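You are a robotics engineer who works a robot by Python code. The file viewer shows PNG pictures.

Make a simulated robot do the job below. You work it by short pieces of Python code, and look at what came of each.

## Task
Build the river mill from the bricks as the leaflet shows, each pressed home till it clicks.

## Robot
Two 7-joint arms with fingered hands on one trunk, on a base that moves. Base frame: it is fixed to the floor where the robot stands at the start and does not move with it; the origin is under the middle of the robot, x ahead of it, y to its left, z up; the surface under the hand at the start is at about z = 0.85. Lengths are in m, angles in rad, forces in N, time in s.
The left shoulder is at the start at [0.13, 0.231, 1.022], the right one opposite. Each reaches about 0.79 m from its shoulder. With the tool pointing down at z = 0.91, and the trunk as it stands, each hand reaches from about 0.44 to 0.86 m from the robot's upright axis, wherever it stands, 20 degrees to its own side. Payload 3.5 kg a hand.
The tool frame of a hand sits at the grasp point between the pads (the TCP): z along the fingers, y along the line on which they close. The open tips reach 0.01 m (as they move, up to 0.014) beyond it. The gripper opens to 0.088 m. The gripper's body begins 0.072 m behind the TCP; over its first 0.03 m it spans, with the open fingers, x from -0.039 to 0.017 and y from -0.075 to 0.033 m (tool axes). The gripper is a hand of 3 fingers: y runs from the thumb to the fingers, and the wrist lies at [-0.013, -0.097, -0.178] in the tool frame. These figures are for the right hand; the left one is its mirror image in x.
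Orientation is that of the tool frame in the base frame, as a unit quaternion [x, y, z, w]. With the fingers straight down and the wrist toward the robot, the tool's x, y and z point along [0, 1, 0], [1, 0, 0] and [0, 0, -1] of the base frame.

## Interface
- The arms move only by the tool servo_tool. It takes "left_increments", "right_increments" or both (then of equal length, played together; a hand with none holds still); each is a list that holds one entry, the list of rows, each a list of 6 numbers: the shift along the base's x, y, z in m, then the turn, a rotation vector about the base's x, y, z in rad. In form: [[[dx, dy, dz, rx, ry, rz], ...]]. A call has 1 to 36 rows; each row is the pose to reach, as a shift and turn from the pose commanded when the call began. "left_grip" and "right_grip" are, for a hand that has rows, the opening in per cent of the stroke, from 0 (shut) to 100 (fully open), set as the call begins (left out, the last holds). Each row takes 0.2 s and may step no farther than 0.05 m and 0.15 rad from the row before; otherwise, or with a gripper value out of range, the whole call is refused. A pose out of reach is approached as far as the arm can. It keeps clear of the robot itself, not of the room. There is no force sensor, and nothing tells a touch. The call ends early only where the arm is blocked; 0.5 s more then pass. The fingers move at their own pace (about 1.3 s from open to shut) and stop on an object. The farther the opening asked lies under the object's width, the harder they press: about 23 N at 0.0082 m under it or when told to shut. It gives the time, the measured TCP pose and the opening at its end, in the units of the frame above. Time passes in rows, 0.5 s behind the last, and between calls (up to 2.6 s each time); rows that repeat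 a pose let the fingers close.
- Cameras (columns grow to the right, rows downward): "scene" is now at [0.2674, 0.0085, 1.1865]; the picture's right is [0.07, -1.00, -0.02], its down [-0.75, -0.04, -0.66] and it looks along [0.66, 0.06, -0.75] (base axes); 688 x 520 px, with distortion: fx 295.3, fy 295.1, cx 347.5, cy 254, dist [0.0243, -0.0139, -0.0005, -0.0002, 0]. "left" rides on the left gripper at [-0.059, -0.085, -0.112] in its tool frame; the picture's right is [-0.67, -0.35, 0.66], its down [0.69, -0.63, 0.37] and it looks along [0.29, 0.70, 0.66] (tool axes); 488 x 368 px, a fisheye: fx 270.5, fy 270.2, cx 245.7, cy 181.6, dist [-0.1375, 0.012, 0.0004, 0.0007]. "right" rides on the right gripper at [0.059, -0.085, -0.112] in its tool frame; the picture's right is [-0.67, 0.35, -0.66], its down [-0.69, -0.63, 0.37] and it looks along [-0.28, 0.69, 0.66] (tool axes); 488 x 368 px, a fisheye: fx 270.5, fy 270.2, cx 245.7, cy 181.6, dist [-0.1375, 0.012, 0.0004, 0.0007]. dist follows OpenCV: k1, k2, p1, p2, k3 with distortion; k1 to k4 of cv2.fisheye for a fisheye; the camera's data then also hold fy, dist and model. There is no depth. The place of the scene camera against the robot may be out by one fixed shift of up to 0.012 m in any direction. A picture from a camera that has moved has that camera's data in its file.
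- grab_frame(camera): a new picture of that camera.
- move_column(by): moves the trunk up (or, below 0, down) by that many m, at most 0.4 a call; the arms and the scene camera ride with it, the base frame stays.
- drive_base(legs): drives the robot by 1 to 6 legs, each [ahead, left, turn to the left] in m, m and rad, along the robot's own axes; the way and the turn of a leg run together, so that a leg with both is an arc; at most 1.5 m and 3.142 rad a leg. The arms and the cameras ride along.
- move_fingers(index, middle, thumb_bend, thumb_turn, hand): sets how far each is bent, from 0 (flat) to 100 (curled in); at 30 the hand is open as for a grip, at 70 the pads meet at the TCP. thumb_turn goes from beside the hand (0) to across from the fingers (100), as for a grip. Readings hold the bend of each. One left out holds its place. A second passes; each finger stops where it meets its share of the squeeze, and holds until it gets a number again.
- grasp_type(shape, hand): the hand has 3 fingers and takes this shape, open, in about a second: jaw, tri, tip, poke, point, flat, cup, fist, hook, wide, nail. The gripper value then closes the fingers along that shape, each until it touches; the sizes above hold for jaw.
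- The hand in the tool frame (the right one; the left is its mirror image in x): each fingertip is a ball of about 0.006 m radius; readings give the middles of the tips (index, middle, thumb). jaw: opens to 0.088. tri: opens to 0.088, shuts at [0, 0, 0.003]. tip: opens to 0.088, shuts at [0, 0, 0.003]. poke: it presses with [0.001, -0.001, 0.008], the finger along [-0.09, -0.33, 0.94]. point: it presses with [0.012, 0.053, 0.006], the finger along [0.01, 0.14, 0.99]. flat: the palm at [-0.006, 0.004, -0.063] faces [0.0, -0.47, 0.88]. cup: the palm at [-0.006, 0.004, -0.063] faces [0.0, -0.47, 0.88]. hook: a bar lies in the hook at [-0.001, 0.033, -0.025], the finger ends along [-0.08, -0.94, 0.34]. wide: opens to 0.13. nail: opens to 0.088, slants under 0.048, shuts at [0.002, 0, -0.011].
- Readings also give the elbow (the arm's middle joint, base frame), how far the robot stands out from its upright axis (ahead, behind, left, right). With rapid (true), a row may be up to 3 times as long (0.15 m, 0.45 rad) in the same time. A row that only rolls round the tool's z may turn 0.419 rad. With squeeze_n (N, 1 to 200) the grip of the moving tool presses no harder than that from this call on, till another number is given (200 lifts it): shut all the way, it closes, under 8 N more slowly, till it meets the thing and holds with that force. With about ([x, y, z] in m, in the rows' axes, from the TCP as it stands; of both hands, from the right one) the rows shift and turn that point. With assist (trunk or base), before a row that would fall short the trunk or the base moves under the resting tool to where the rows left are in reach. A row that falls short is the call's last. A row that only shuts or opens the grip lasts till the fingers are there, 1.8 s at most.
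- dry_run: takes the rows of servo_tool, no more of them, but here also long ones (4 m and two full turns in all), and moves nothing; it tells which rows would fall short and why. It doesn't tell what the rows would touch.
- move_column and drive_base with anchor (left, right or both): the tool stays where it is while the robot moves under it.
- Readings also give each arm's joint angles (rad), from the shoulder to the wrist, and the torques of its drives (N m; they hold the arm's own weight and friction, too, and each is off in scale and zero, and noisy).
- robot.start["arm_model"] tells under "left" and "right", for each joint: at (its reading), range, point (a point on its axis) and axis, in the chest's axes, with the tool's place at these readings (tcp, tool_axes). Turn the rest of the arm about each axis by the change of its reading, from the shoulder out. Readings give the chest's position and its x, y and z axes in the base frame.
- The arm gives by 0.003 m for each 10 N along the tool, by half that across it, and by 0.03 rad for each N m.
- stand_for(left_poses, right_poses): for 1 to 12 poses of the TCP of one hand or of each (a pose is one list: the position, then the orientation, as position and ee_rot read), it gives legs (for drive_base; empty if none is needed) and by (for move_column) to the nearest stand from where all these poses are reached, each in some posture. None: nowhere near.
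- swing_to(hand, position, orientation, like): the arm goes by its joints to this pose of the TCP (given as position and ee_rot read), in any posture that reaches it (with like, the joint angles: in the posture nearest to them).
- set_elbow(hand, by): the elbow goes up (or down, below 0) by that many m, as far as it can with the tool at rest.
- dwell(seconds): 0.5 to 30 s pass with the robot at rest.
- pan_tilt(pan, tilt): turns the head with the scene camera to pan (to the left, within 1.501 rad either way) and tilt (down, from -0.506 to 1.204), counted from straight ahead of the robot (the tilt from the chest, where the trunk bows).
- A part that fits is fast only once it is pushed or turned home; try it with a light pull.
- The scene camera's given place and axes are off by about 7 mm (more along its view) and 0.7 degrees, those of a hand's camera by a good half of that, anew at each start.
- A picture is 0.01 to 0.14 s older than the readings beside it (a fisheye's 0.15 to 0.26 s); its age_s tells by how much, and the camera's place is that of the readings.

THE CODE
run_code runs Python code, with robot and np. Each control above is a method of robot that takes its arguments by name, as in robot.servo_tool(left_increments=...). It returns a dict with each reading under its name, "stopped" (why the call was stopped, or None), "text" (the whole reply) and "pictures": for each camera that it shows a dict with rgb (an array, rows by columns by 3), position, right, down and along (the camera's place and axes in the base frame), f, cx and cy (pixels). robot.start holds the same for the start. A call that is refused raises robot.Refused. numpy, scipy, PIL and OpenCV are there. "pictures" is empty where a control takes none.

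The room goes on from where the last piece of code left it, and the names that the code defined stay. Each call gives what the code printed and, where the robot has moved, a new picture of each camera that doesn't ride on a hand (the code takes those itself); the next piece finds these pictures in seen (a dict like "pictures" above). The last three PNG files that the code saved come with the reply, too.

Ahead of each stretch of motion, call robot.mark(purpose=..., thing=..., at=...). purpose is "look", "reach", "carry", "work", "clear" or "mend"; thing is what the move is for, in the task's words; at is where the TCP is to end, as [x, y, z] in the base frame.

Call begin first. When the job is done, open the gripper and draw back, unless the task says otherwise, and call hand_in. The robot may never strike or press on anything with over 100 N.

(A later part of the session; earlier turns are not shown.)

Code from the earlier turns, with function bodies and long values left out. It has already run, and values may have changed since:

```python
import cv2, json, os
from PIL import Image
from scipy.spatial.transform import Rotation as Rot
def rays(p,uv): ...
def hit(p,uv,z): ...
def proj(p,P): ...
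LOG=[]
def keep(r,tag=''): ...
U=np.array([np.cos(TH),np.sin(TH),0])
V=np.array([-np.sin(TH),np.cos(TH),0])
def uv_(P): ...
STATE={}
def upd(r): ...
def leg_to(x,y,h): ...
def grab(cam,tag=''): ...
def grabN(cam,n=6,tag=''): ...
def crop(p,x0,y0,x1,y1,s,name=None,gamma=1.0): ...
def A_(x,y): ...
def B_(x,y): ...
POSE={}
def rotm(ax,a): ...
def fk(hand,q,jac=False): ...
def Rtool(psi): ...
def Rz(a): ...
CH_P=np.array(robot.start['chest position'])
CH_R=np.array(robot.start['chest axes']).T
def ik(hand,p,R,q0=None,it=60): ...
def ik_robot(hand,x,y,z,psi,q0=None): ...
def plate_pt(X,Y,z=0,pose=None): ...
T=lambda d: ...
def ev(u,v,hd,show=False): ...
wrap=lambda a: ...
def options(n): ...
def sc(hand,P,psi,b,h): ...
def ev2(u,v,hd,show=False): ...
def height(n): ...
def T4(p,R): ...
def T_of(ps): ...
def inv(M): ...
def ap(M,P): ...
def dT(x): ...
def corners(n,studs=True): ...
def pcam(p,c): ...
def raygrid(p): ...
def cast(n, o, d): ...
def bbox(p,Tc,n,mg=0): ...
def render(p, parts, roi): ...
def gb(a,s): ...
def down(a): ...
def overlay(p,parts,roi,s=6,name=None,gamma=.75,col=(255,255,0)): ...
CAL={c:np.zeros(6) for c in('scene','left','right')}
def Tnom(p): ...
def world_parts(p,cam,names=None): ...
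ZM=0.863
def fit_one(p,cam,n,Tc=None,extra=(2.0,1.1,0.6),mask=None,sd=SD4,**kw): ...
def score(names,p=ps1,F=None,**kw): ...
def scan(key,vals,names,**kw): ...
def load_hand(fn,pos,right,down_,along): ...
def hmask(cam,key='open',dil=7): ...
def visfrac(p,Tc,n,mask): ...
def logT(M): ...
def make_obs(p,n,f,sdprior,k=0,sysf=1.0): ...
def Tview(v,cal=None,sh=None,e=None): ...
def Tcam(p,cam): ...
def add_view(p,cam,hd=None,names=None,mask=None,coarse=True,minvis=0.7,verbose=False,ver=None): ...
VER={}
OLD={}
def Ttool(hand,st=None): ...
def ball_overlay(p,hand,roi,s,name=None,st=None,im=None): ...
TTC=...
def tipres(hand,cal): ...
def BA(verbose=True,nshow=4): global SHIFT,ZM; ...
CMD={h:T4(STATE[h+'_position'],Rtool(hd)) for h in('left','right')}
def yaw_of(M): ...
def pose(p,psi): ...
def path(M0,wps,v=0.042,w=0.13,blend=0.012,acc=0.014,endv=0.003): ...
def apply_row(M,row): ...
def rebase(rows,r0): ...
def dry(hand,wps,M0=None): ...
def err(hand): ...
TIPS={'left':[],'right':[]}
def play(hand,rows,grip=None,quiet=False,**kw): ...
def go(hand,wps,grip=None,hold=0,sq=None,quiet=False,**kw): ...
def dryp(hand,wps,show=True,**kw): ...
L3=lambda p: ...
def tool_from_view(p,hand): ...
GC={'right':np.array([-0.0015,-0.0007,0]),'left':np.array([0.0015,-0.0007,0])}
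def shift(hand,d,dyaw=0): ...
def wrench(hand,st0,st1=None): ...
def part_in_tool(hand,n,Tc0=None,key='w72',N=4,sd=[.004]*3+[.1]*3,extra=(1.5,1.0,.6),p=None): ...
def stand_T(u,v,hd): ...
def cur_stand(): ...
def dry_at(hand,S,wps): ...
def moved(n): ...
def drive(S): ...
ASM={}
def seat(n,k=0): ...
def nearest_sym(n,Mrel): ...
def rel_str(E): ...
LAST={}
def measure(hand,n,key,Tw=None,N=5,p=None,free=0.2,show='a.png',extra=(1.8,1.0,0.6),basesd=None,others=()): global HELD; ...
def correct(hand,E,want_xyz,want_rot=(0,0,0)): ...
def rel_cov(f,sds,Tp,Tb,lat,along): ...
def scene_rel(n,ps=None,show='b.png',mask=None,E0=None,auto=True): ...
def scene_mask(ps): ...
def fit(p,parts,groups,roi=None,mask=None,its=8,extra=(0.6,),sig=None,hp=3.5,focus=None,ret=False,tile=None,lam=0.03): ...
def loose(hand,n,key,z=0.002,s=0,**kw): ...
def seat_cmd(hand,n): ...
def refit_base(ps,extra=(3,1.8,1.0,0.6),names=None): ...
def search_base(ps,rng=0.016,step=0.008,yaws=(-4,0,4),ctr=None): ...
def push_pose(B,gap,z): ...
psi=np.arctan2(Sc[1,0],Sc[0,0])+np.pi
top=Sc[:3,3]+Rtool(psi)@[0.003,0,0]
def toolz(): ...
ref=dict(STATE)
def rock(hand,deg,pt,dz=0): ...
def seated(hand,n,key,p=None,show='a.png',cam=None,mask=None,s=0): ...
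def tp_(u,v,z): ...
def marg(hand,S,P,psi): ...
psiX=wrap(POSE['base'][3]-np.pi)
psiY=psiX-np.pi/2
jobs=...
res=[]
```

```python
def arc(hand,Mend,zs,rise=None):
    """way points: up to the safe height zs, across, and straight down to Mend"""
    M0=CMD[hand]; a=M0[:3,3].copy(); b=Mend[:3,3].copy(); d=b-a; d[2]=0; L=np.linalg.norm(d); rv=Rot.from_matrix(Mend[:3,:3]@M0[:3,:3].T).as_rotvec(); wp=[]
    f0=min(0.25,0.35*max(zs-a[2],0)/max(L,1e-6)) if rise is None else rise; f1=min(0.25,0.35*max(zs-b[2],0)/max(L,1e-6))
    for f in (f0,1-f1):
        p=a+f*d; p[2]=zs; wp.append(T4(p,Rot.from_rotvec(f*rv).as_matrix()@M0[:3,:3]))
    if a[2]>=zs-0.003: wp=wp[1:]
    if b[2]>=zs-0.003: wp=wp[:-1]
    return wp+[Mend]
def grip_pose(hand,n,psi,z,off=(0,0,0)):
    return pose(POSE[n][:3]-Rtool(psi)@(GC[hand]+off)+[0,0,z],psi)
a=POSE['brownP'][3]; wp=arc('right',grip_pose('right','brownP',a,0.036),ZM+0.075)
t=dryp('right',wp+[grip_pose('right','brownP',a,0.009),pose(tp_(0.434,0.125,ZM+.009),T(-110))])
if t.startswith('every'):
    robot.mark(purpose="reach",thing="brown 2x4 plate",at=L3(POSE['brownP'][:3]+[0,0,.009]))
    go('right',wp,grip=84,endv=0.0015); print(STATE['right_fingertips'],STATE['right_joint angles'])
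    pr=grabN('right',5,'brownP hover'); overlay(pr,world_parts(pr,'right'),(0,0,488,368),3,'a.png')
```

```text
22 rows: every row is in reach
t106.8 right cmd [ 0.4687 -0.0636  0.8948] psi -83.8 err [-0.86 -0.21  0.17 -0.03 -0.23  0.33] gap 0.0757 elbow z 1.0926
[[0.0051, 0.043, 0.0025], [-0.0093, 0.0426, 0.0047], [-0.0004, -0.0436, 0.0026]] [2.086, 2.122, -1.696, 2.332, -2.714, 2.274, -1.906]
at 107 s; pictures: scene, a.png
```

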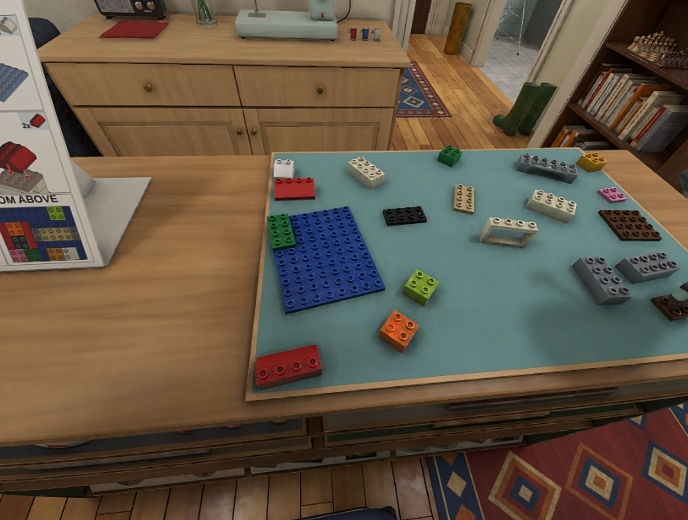

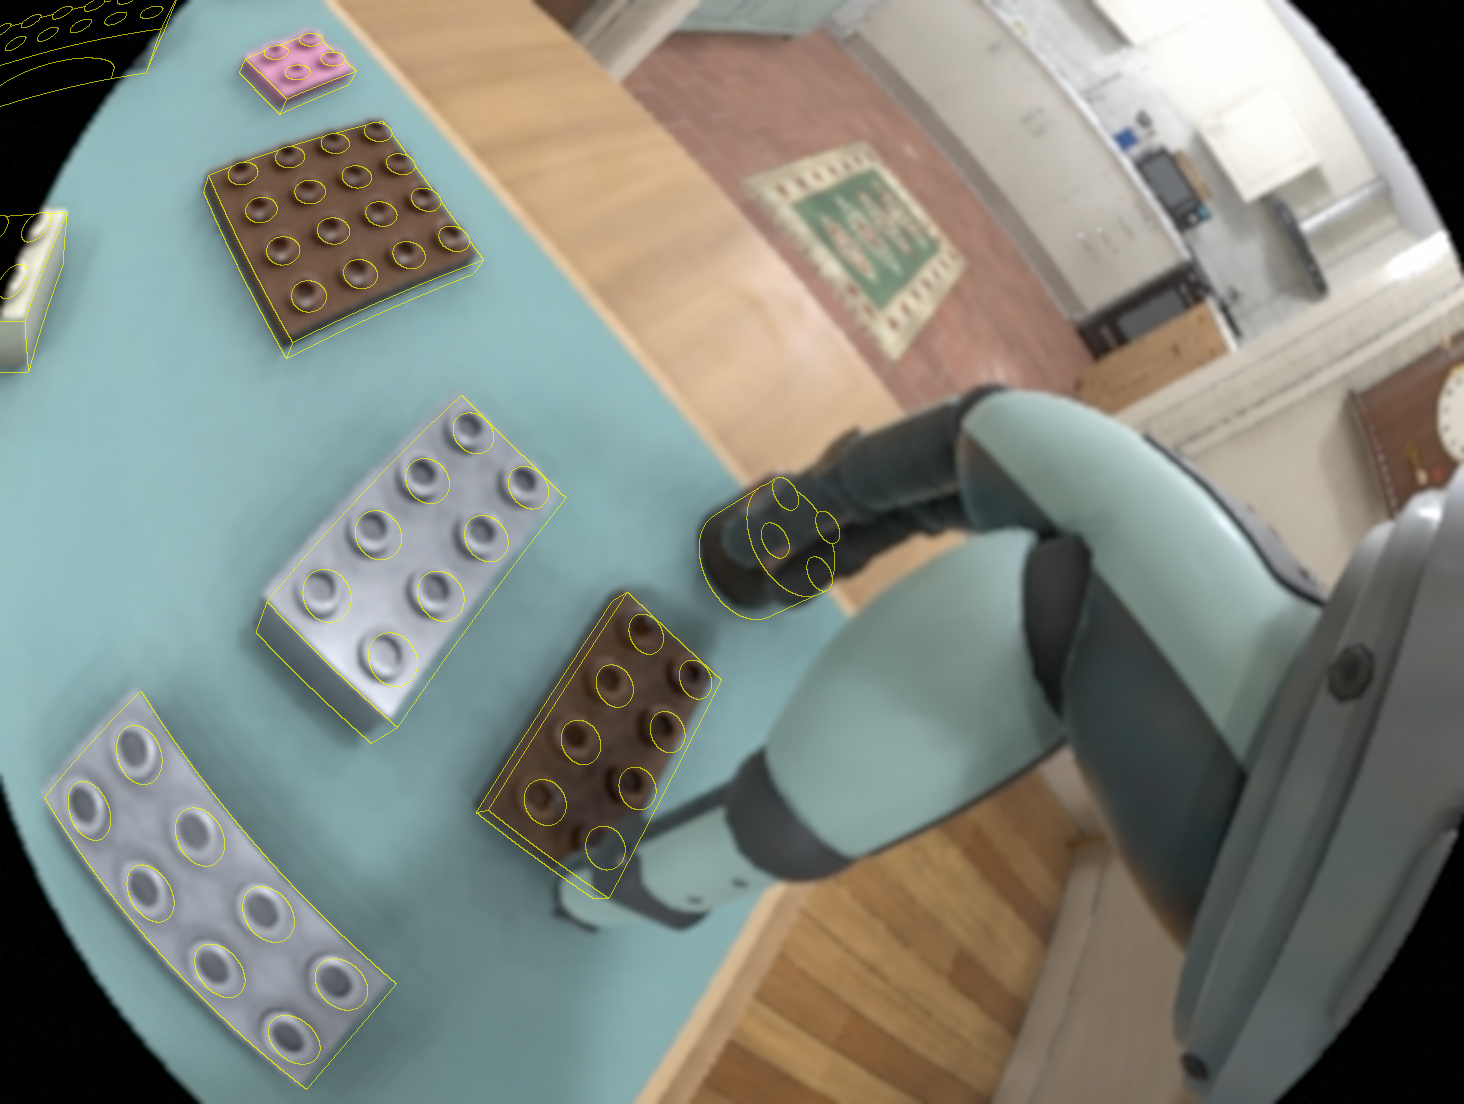

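```python
import inspect
ps=grabN('scene',4,'ctx'); pr=grabN('right',4,'ctx')
Image.fromarray(cv2.resize(ps['rgb'],None,fx=2,fy=2,interpolation=cv2.INTER_CUBIC)).save('a.png')
Image.fromarray(cv2.resize(pr['rgb'],None,fx=2.5,fy=2.5,interpolation=cv2.INTER_CUBIC)).save('b.png')
print({k:v for k,v in STATE.items()})
```

```text
{'stopped': None, 't': 106.8, 'left_position': [0.8356, 0.6063, 1.1794], 'left_ee_rot': [0.819, 0.573, -0.001, -0.001], 'left_finger_gap': 0.0877, 'left_shape': 'jaw', 'left_bend': [30.0, 30.0, 30.0, 97.0], 'left_fingertips': [[-0.0055, 0.0492, 0.0026], [0.0089, 0.0498, 0.0027], [-0.0002, -0.0503, 0.001]], 'left_joint angles': [2.29, 1.466, -0.958, 1.667, 2.529, -2.361, 1.635], 'left_joint torques': [8.1, -1.17, 3.95, -1.66, -0.21, 0.07, 0.02], 'left_elbow': [0.6814, 0.8543, 1.1623], 'right_position': [0.4678, -0.0638, 0.895], 'right_ee_rot': [0.991, -0.136, 0.002, 0.0], 'right_finger_gap': 0.0757, 'right_shape': 'jaw', 'right_bend': [36.0, 37.0, 35.0, 98.0], 'right_fingertips': [[0.0051, 0.043, 0.0025], [-0.0093, 0.0426, 0.0047], [-0.0004, -0.0436, 0.0026]], 'right_joint angles': [2.086, 2.122, -1.696, 2.332, -2.714, 2.274, -1.906], 'right_joint torques': [3.57, -1.57, 7.04, -1.27, -0.35, 0.01, 0.02], 'right_elbow': [0.196, -0.0127, 1.0926], 'trunk travel left (down, up)': [-0.101, 0.354], 'robot x, y, heading': [0.2669, 0.52, -0.352], 'stands out': [0.567, 0.241, 0.525, 0.598], 'chest position': [0.3342, 0.4952, 1.0102], 'chest axes': [[0.8883, -0.3236, -0.3258], [0.3424, 0.9395, 0.0004], [0.306, -0.1119, 0.9454]], 'head pan, tilt': [-0.148, 0.552], 'arm_model': {'left': {'at': [2.29301, 1.47201, -0.96342, 1.67237, 2.52724, -2.35358, 1.63241], 'range': [[-1.15192, 2.96706], [-0.40143, 2.56563], [-2.56563, 2.56563], [0.03491, 2.51327], [-2.86234,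 2.86234], [-2.86234, 2.86234], [-3.00197, 3.00197]], 'point': [[0.037, 0.1726, -0.0035], [0.0518, 0.2302, 0.0282], [0.0779, 0.3029, 0.0751], [0.1443, 0.4557, 0.2074], [0.1675, 0.417, 0.292], [0.198, 0.2891, 0.4352], [0.2438, 0.2891, 0.4047]], 'axis': [[0.0013, -0.9552, -0.2959], [-0.664, -0.2221, 0.714], [-0.2892, -0.8043, -0.5191], [0.9388, -0.1322, -0.3182], [-0.157, 0.6578, -0.7366], [-0.8959, 0.0525, -0.4412], [-0.8317, -0.0004, 0.5552]], 'slides': [False, False, False, False, False, False, False], 'tcp': [0.3482, 0.2765, 0.2993], 'tool_axes': [[-0.0008, 1.0, -0.0004], [0.9439, 0.0009, 0.3301], [0.3301, -0.0001, -0.9439]]}, 'right': {'at': [2.54452, 1.23604, -1.22278, 1.99962, -2.10731, 2.14239, -2.53422], 'range': [[-1.15192, 2.96706], [-0.40143, 2.56563], [-2.56563, 2.56563], [0.03491, 2.51327], [-2.86234, 2.86234], [-2.86234, 2.86234], [-3.00197, 3.00197]], 'point': [[0.037, -0.1734, -0.0036], [0.0481, -0.23, 0.0311], [0.0779, -0.2865, 0.0951], [0.1517, -0.3958, 0.262], [0.1612, -0.3147, 0.3125], [0.1594, -0.1274, 0.3644], [0.2052, -0.1274, 0.3338]], 'axis': [[-0.0011, -0.9554, 0.2952], [0.8291, -0.1659, -0.5339], [0.3307, -0.6245, 0.7076], [-0.9332, -0.1043, 0.344], [-0.0093, 0.9636, 0.2672], [0.1409, 0.7113, -0.6886], [0.8315, 0.0006, -0.5556]], 'slides': [False, False, False, False, False, False, False], 'tcp': [0.3095, -0.1146, 0.2285], 'tool_axes': [[-0.0006, 1.0, 0.0003], [0.9441, 0.0005, 0.3297], [0.3297, 0.0005, -0.9441]]}}, "right joints allow a turn about the tool's z of": [4.712, -1.222]}
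at 107 s; pictures: a.png, b.png
```

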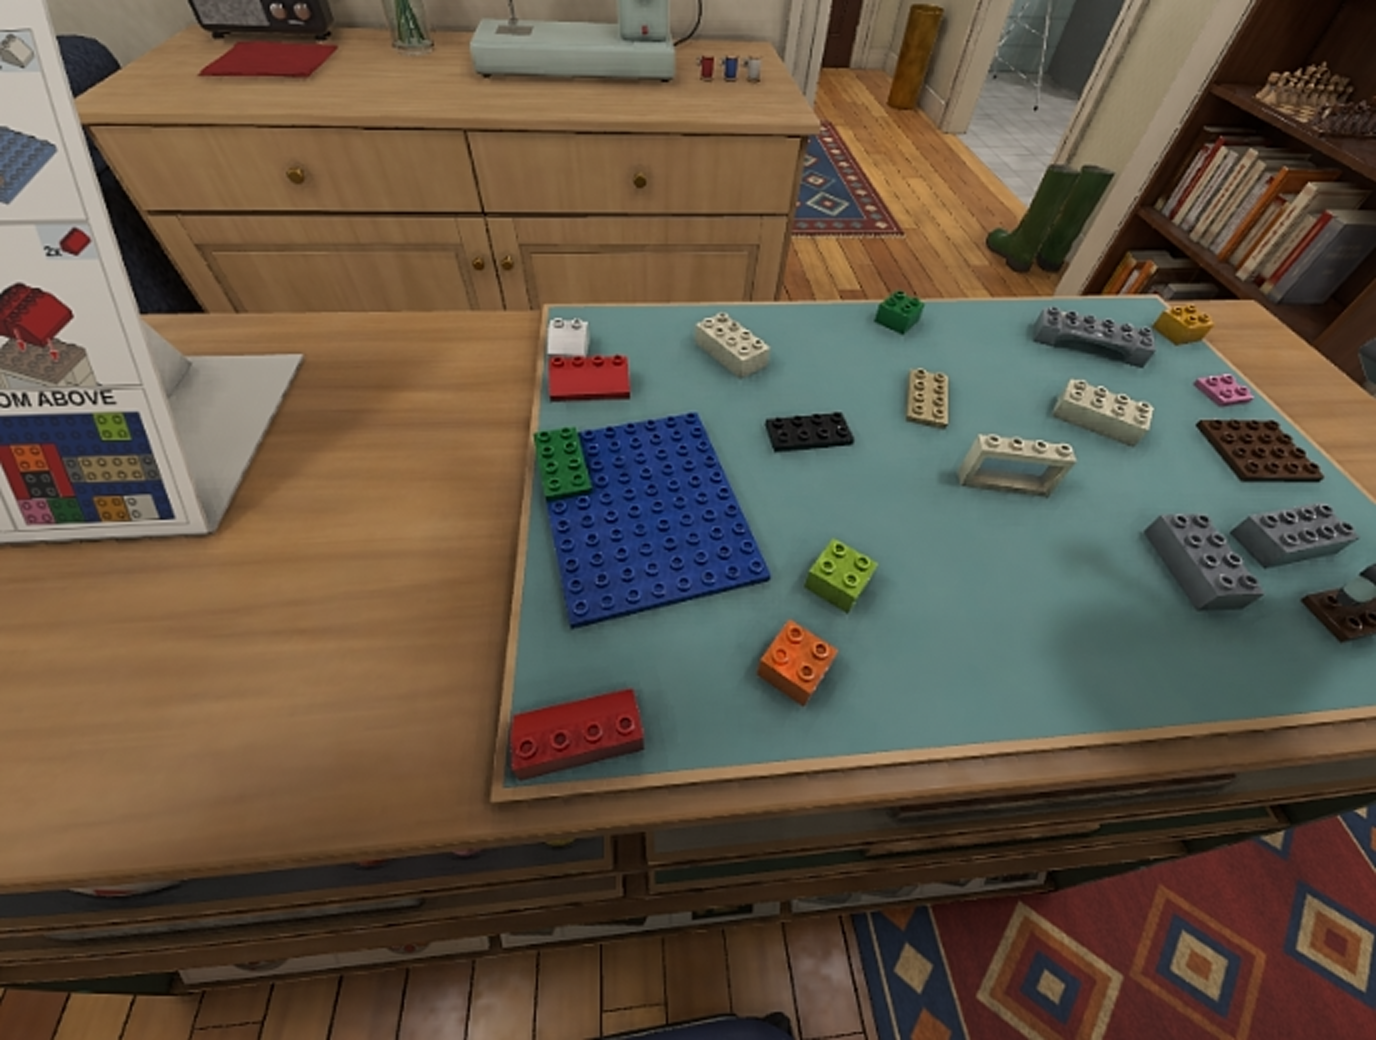

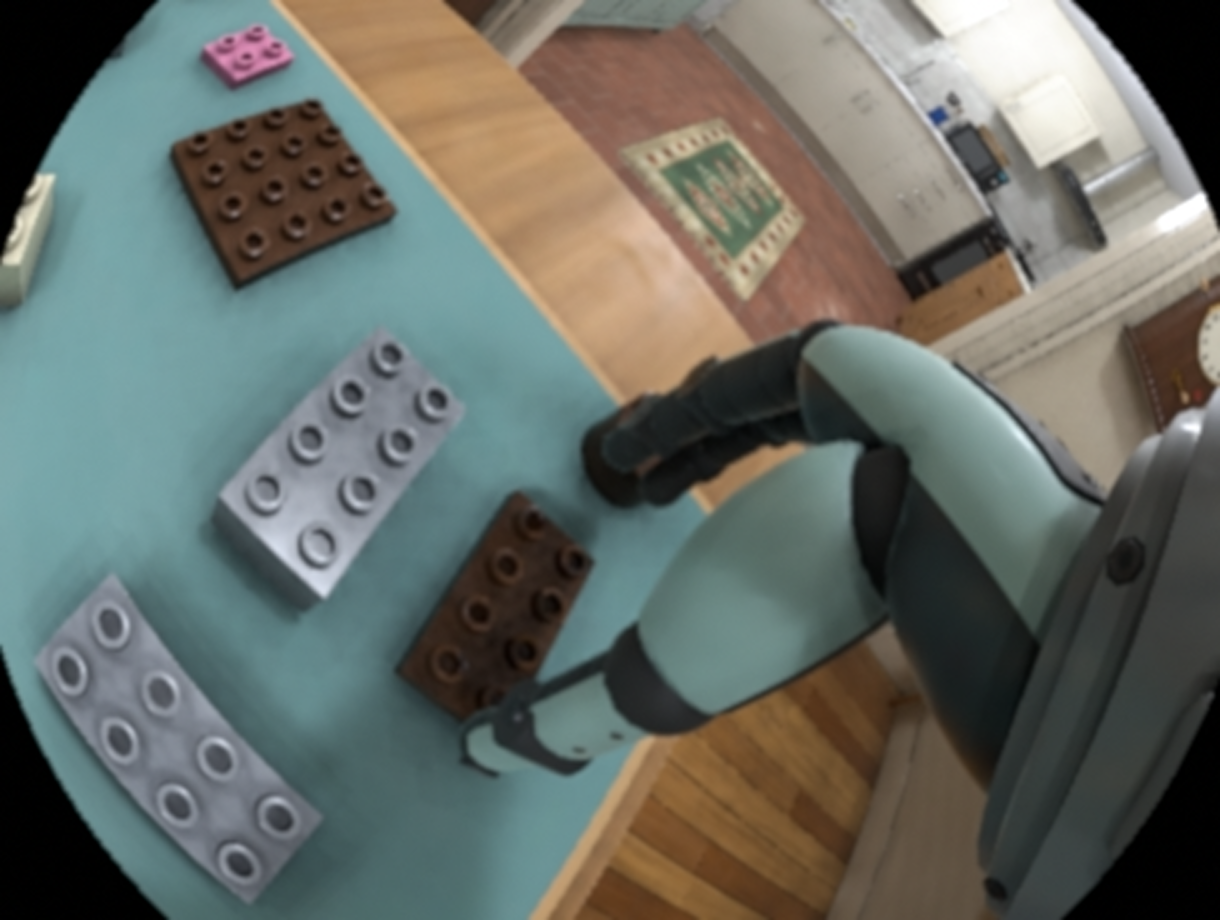

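```python
np.set_printoptions(precision=4,suppress=True,linewidth=160)
M,p,f=part_in_tool('right','brownP',key='w72',p=pr)
Mg,_,_=part_in_tool('right','greyB',key='w72',p=pr)
Tt=tool_from_view(pr,'right')
for n in ['brownP','greyB','round']:
    print(n,(inv(Tt)@T_of(POSE[n]))[:3,3]*1e3)
print(CMD['right'][:3,3],ZM, Tt[:3,3])
seenT=set()
for g,sh,gap,tips in TIPS['right']:
    k=(g,sh,round(gap,3))
    if k not in seenT: seenT.add(k); print(g,sh,gap,(np.array(tips)*1e3).round(1).tolist())
```

```text
brownP in tool mm [-1.57 -0.68 38.21] up axis deg [-0.39 -0.52] x axis 89.71 expl 0.93
greyB in tool mm [56.49 -4.52 37.45] up axis deg [-0.06 -0.8 ] x axis 89.4 expl 0.96
brownP [-2.941  -1.808  36.9254]
greyB [54.7342 -5.2521 37.1622]
round [-12.8503  70.2388  36.8004]
[ 0.4687 -0.0636  0.8948] 0.8588286977861467 [ 0.4696 -0.065   0.8958]
84 jaw 0.0722 [[4.8, 43.4, 2.6], [-9.6, 42.2, 2.8], [-0.8, -44.3, 1.9]]
0 jaw 0.0481 [[4.9, 29.2, 2.7], [-8.7, 31.4, 3.6], [-0.4, -31.0, 1.1]]
82 jaw 0.0723 [[5.8, 41.0, 3.9], [-9.2, 43.5, 2.6], [-0.2, -43.4, 3.0]]
69 jaw 0.0644 [[5.0, 36.0, 3.7], [-8.9, 37.4, 2.8], [-0.5, -36.4, 2.9]]
69 jaw 0.0607 [[5.2, 35.8, 3.0], [-8.9, 36.2, 2.0], [-0.5, -36.4, 2.9]]
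48 nail 0.0421 [[-0.6, 26.7, -11.0], [-7.5, -3.2, -40.6], [0.2, -27.5, -10.6]]
44 nail 0.0392 [[0.3, 24.9, -10.0], [-7.5, -3.2, -40.6], [0.7, -26.2, -10.8]]
44 nail 0.0399 [[0.6, 25.9, -11.5], [-7.5, -3.2, -40.6], [0.4, -25.8, -12.3]]
0 nail 0.0303 [[1.0, 19.5, -11.4], [-7.5, -3.2, -40.6], [1.3, -22.6, -10.6]]
0 nail 0.0208 [[1.5, 14.3, -10.1], [-6.9, -2.7, -47.3], [0.8, -19.3, -10.5]]
0 nail 0.0204 [[1.7, 15.3, -11.2], [-6.9, -2.7, -47.3], [1.6, -18.8, -10.6]]
32 nail 0.0296 [[1.2, 20.4, -11.5], [-6.6, -2.3, -40.1], [0.8, -20.8, -10.9]]
32 nail 0.0287 [[1.4, 20.0, -11.4], [-6.6, -2.3, -40.1], [0.8, -20.8, -10.9]]
27 nail 0.0268 [[1.4, 18.0, -11.0], [-6.6, -2.3, -40.1], [1.7, -19.2, -11.9]]
27 nail 0.0233 [[1.6, 16.1, -10.1], [-7.0, -2.9, -41.5], [1.7, -19.2, -11.9]]
27 nail 0.0221 [[1.6, 16.1, -10.1], [-6.8, -2.8, -41.0], [1.8, -19.6, -11.2]]
46 nail 0.0409 [[-0.4, 26.5, -11.9], [-6.7, -2.7, -40.1], [0.6, -26.9, -10.5]]
0 jaw 0.012 [[5.6, 37.9, 4.3], [-9.3, 1.7, 2.4], [1.2, -2.6, 1.6]]
0 jaw 0.0027 [[4.6, 22.0, 3.6], [-9.3, 1.7, 2.4], [1.2, -2.6, 1.6]]
0 jaw 0.0 [[5.3, 7.7, 4.4], [-9.3, 1.7, 2.4], [0.7, -3.5, 1.7]]
0 poke 0.0 [[4.9, -12.7, -3.5], [-9.6, -5.6, -32.6], [7.0, 15.7, -39.0]]
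100 poke 0.0 [[4.9, -12.7, -3.5], [-9.6, -5.6, -32.6], [7.0, 15.7, -39.0]]
100 jaw 0.0818 [[5.5, 49.3, 2.4], [-8.8, 49.8, 2.6], [-0.2, -50.1, 0.9]]
41 jaw 0.0356 [[5.7, 23.6, 3.3], [-8.6, 24.4, 2.9], [0.0, -24.9, 2.7]]
41 jaw 0.0354 [[5.7, 23.6, 3.3], [-8.6, 24.4, 2.9], [0.0, -24.9, 2.7]]
41 jaw 0.0369 [[5.7, 23.6, 3.3], [-8.6, 24.4, 2.9], [0.7, -25.2, 1.9]]
84 jaw 0.0757 [[5.1, 43.0, 2.5], [-9.3, 42.6, 4.7], [-0.4, -43.6, 2.6]]
at 107 s; pictures: none, as the robot has not moved
```

```python
for i,l in enumerate(LOG):
    r=l['r']
    if l['cam']=='right' and r.get('t',0)<70: print(i,l['cam'],l['tag'],r.get('t'),r.get('right_shape'),r.get('right_finger_gap'),round((r['right_position'][2]-ZM)*1e3,1),r.get('right_bend'))
```

```text
1 right start 0.0 jaw 0.0875 269.9 [30.0, 30.0, 30.0, 97.0]
5 right leaf1 8.7 jaw 0.0876 268.0 [30.0, 30.0, 30.0, 97.0]
7 right work0 13.5 jaw 0.0876 267.5 [30.0, 30.0, 30.0, 97.0]
9 right greenP hover 17.3 jaw 0.0722 42.7 [36.0, 36.0, 37.0, 98.0]
11 right greenP low 19.1 jaw 0.0722 13.1 [36.0, 36.0, 37.0, 98.0]
12 right greenP grip 20.9 jaw 0.0481 11.5 [49.0, 47.0, 48.0, 99.0]
14 right greenP 22.4 jaw 0.0723 8.3 [37.0, 37.0, 37.0, 98.0]
15 right greenP 23.1 jaw 0.0644 8.5 [42.0, 41.0, 40.0, 99.0]
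16 right greenP 24.5 jaw 0.0607 28.5 [43.0, 43.0, 42.0, 99.0]
18 right nail 28.9 nail 0.0421 47.8 [59.0, 93.0, 38.0, 100.0]
20 right greenP 30.3 nail 0.0392 0.6 [60.0, 93.0, 40.0, 100.0]
22 right greenP 31.4 nail 0.0393 -4.1 [60.0, 93.0, 40.0, 100.0]
24 right greenP 32.2 nail 0.0399 -4.8 [60.0, 93.0, 40.0, 100.0]
25 right greenP 32.9 nail 0.0303 -4.9 [69.0, 93.0, 44.0, 100.0]
27 right greenP 34.6 nail 0.0208 24.9 [71.0, 99.0, 50.0, 100.0]
29 right greenP 34.6 nail 0.0208 24.9 [71.0, 99.0, 50.0, 100.0]
30 right greenP 37.4 nail 0.0296 -5.9 [67.0, 93.0, 50.0, 100.0]
31 right greenP 39.7 nail 0.0287 17.3 [68.0, 93.0, 50.0, 100.0]
33 right greenP 42.3 nail 0.0268 -6.1 [71.0, 94.0, 50.0, 100.0]
34 right greenP 43.8 nail 0.0233 16.7 [71.0, 95.0, 50.0, 100.0]
35 right greenP over 50.1 nail 0.0221 55.9 [71.0, 94.0, 50.0, 100.0]
37 right measure greenP 51.5 nail 0.0221 14.5 [71.0, 94.0, 50.0, 100.0]
39 right measure greenP 51.5 nail 0.0221 14.5 [71.0, 94.0, 50.0, 100.0]
41 right measure greenP 52.3 nail 0.0221 9.8 [71.0, 94.0, 50.0, 100.0]
43 right measure greenP 53.4 nail 0.0228 7.5 [70.0, 94.0, 50.0, 100.0]
45 right measure greenP 55.6 nail 0.0409 18.5 [59.0, 93.0, 39.0, 100.0]
47 right press 65.4 jaw 0.0 27.3 [66.0, 71.0, 70.0, 100.0]
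49 right measure greenP 65.4 jaw 0.0 27.3 [66.0, 71.0, 70.0, 100.0]
50 right measure greenP 66.4 jaw 0.0 23.6 [75.0, 75.0, 75.0, 100.0]
51 right measure greenP 67.3 jaw 0.0 22.3 [77.0, 76.0, 75.0, 100.0]
at 107 s; pictures: none, as the robot has not moved
```

```python
ims=[]
for i in (11,12,14,15):
    l=LOG[i]; ims.append(ball_overlay(l['p'],'right',(150,160,300,330),5,st=l['r']))
Image.fromarray(np.vstack([np.hstack(ims[:2]),np.hstack(ims[2:])])).save('a.png')
ims=[]
for i in (24,25,33,34):
    l=LOG[i]; ims.append(ball_overlay(l['p'],'right',(170,170,300,310),6,st=l['r']))
Image.fromarray(np.vstack([np.hstack(ims[:2]),np.hstack(ims[2:])])).save('b.png')
```

```text
at 107 s; pictures: a.png, b.png
```

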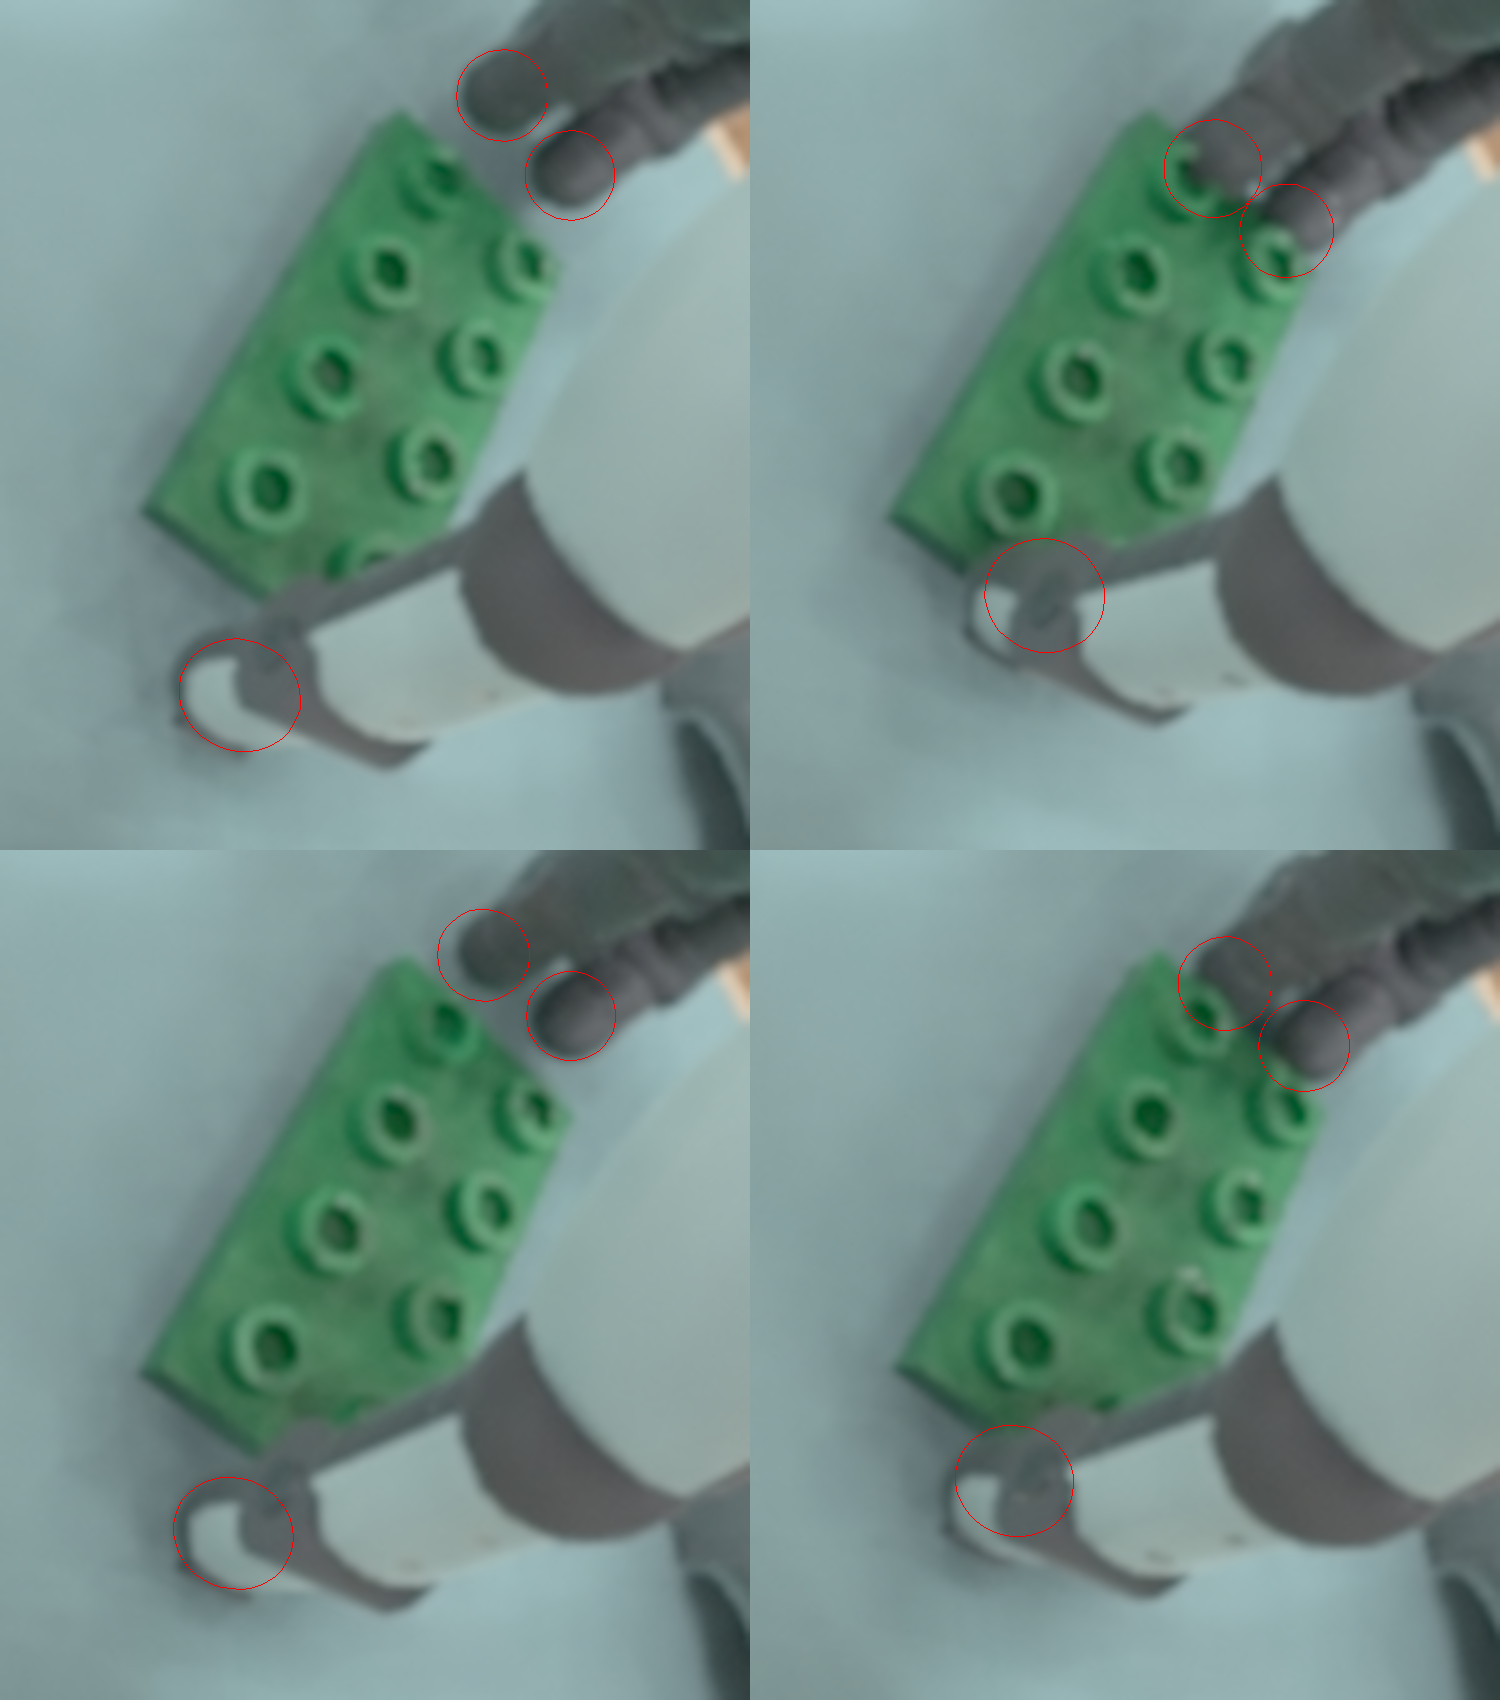

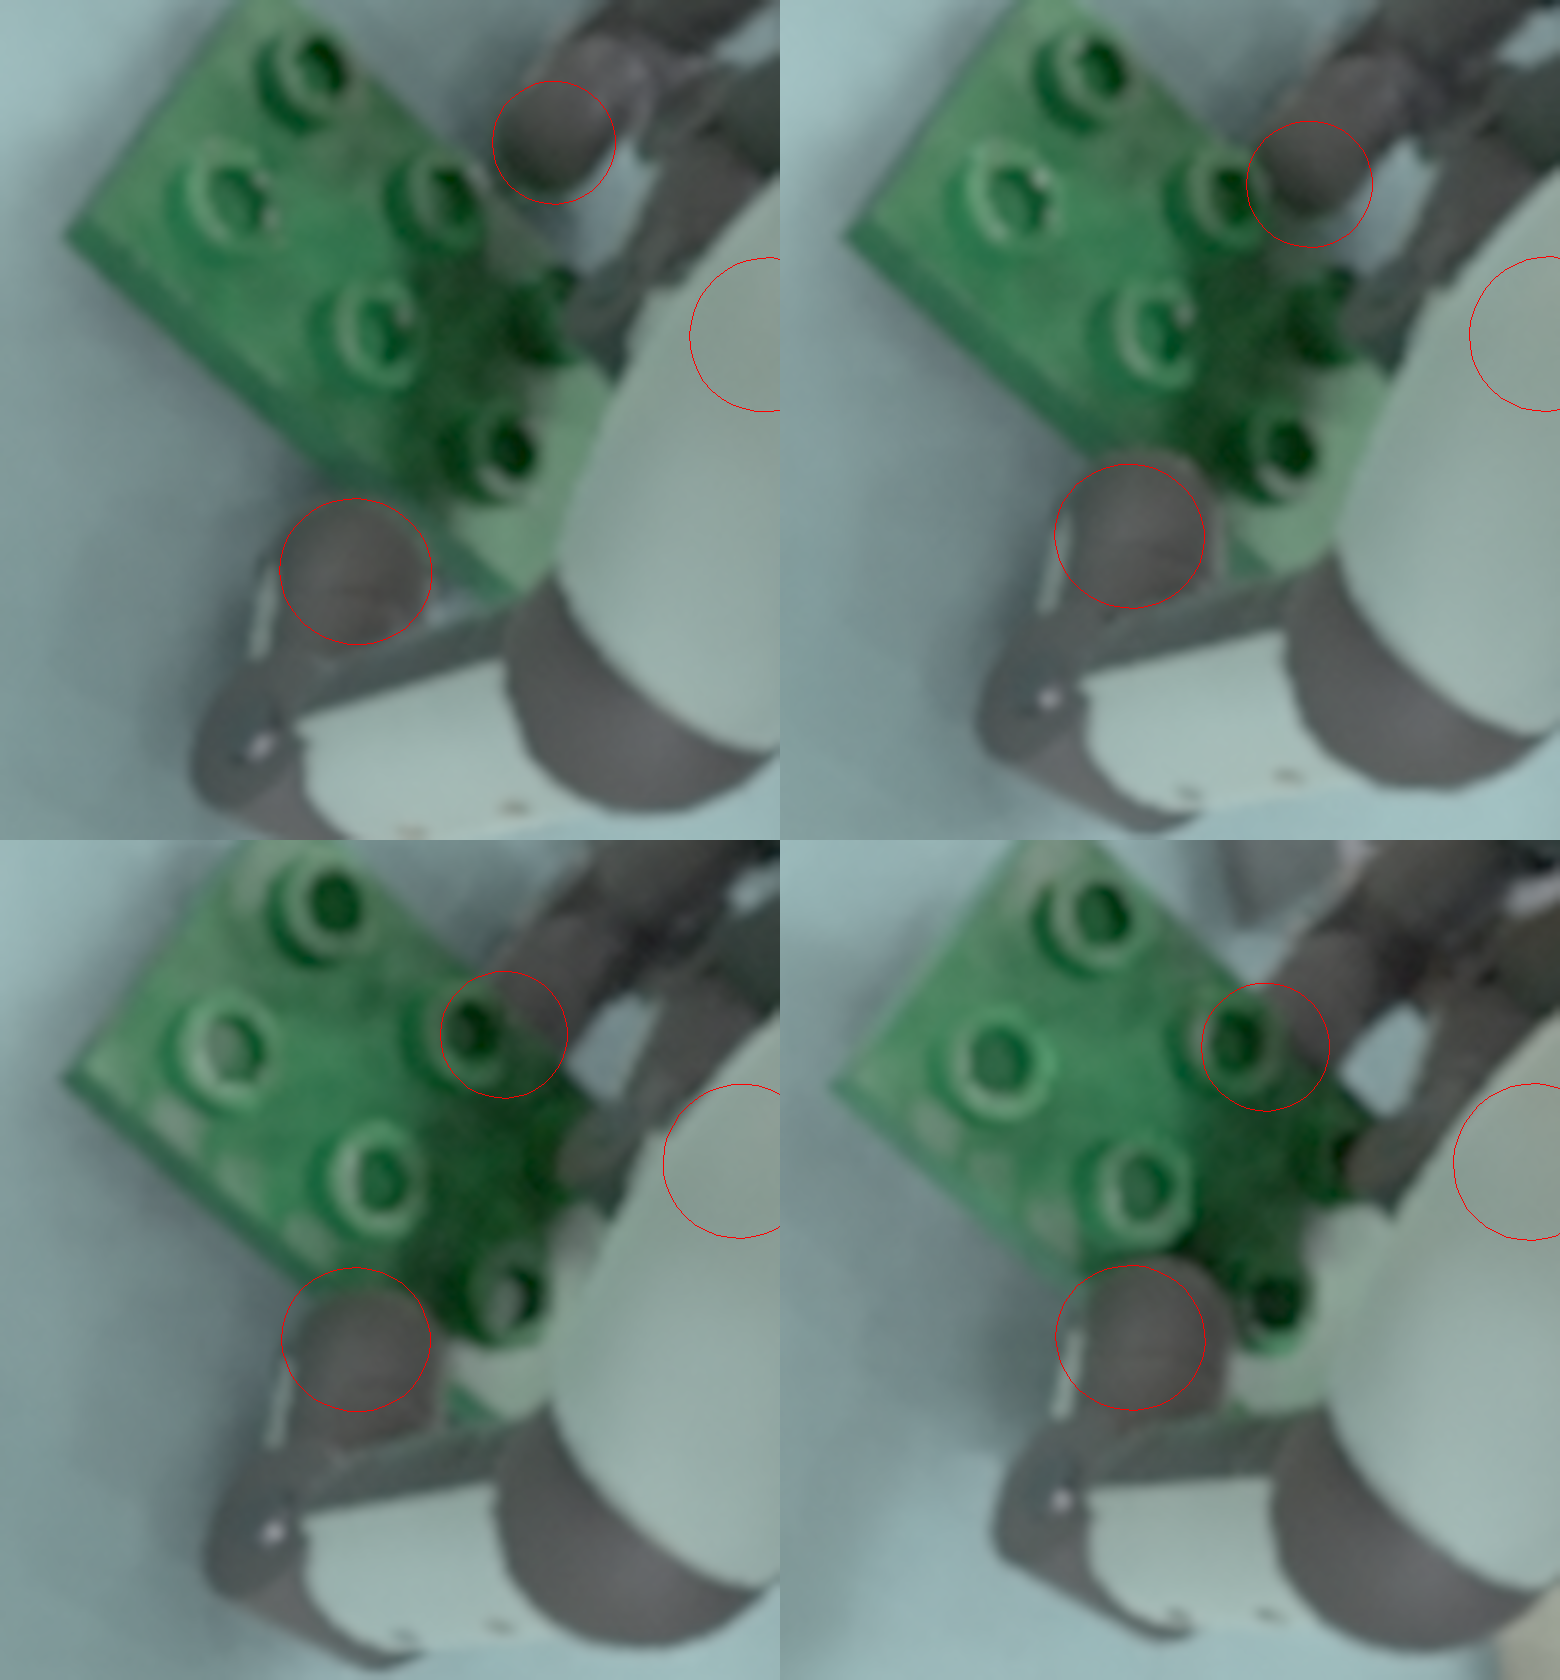

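```python
robot.mark(purpose='reach',thing='brown 2x4 plate',at=L3(POSE['brownP'][:3]+[0,0,0.009]))
Rc=CMD['right'][:3,:3]
tgt=CMD['right'][:3,3]+Rc@np.array([0.0,-0.0012,0]); tgt[2]=ZM+0.0078
ref=dict(STATE)
go('right',[T4(tgt,Rc)],v=0.015,endv=0.001)
print('F',wrench('right',ref).round(1))
go('right',[CMD['right']],grip=52,sq=8,hold=3)
print('F',wrench('right',ref).round(1),STATE['right_fingertips'],STATE['right_bend'])
pr=grabN('right',4,'brownP grip'); ball_overlay(pr,'right',(140,150,320,340),6,'a.png')
M,p,f=part_in_tool('right','brownP',key='w72',p=pr)
```

```text
t107.8 right cmd [ 0.469  -0.0624  0.8666] psi -83.8 err [ 1.01  2.54  1.47 -0.03 -0.23  0.21] gap 0.0756 elbow z 1.093
F [-0.1  0.2  3.5]
t109.3 right cmd [ 0.469  -0.0624  0.8666] psi -83.8 err [ 0.11  0.94  3.37 -0.39 -0.29  0.08] gap 0.0379 elbow z 1.093
F [-2.4 -2.5 11.1] [[0.004, 0.0246, 0.0039], [-0.009, 0.0269, 0.0037], [-0.0002, -0.0204, 0.0011]] [53.0, 51.0, 56.0, 100.0]
brownP in tool mm [0.03 1.47 9.82] up axis deg [-7.5  -4.33] x axis 88.16 expl 0.81
at 109 s; pictures: scene, a.png
```

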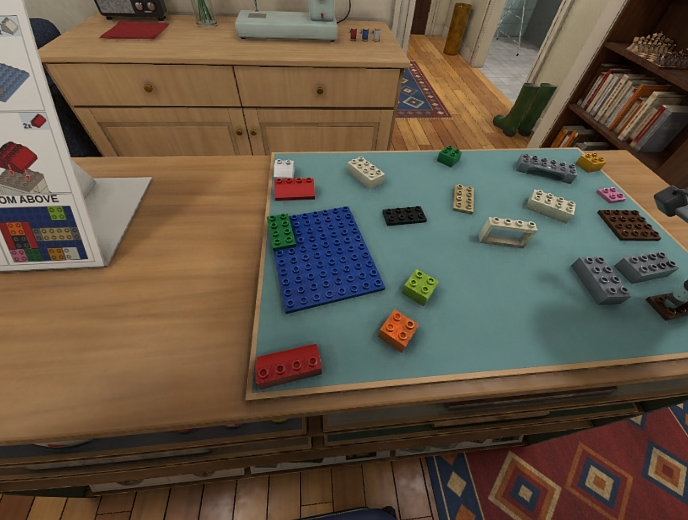

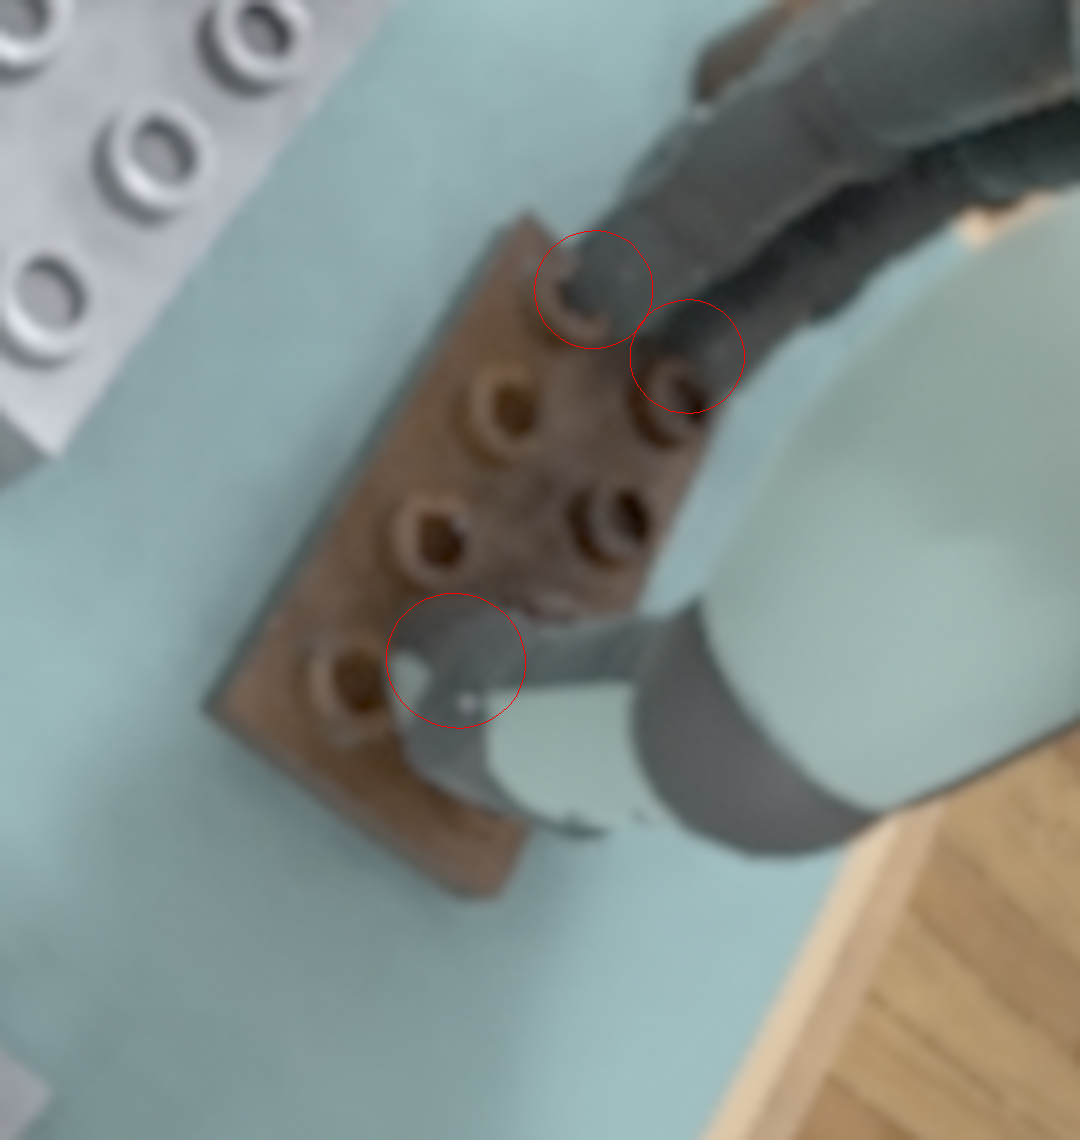

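```python
pT=tp_(.434,.125,ZM+0.0100)
robot.mark(purpose='work',thing='brown 2x4 plate (slide it clear of the grey brick)',at=L3(pT))
moved('brownP')
go('right',[pose(pT,T(-110))],v=0.008,w=0.11,endv=0.002,acc=0.005)
print('F',wrench('right',ref).round(1),STATE['right_fingertips'],STATE['right_bend'])
pr=grabN('right',4,'brownP slid'); ball_overlay(pr,'right',(140,150,320,340),6,'a.png')
M,p,f=part_in_tool('right','brownP',Tc0=M,key='w36',p=pr)
```

```text
t111.0 right cmd [ 0.4491 -0.0482  0.8688] psi -110.0 err [ 1.44 -0.05  0.97  0.07 -0.15  0.26] gap 0.0444 elbow z 1.0934
F [3.2 0.6 0. ] [[0.004, 0.0273, 0.0036], [-0.0094, 0.0279, 0.0034], [0.0014, -0.0296, 0.0021]] [50.0, 50.0, 50.0, 100.0]
brownP in tool mm [ 6.03 -4.64  5.08] up axis deg [-19.67   2.01] x axis 86.55 expl 0.46
at 112 s; pictures: scene, a.png
```

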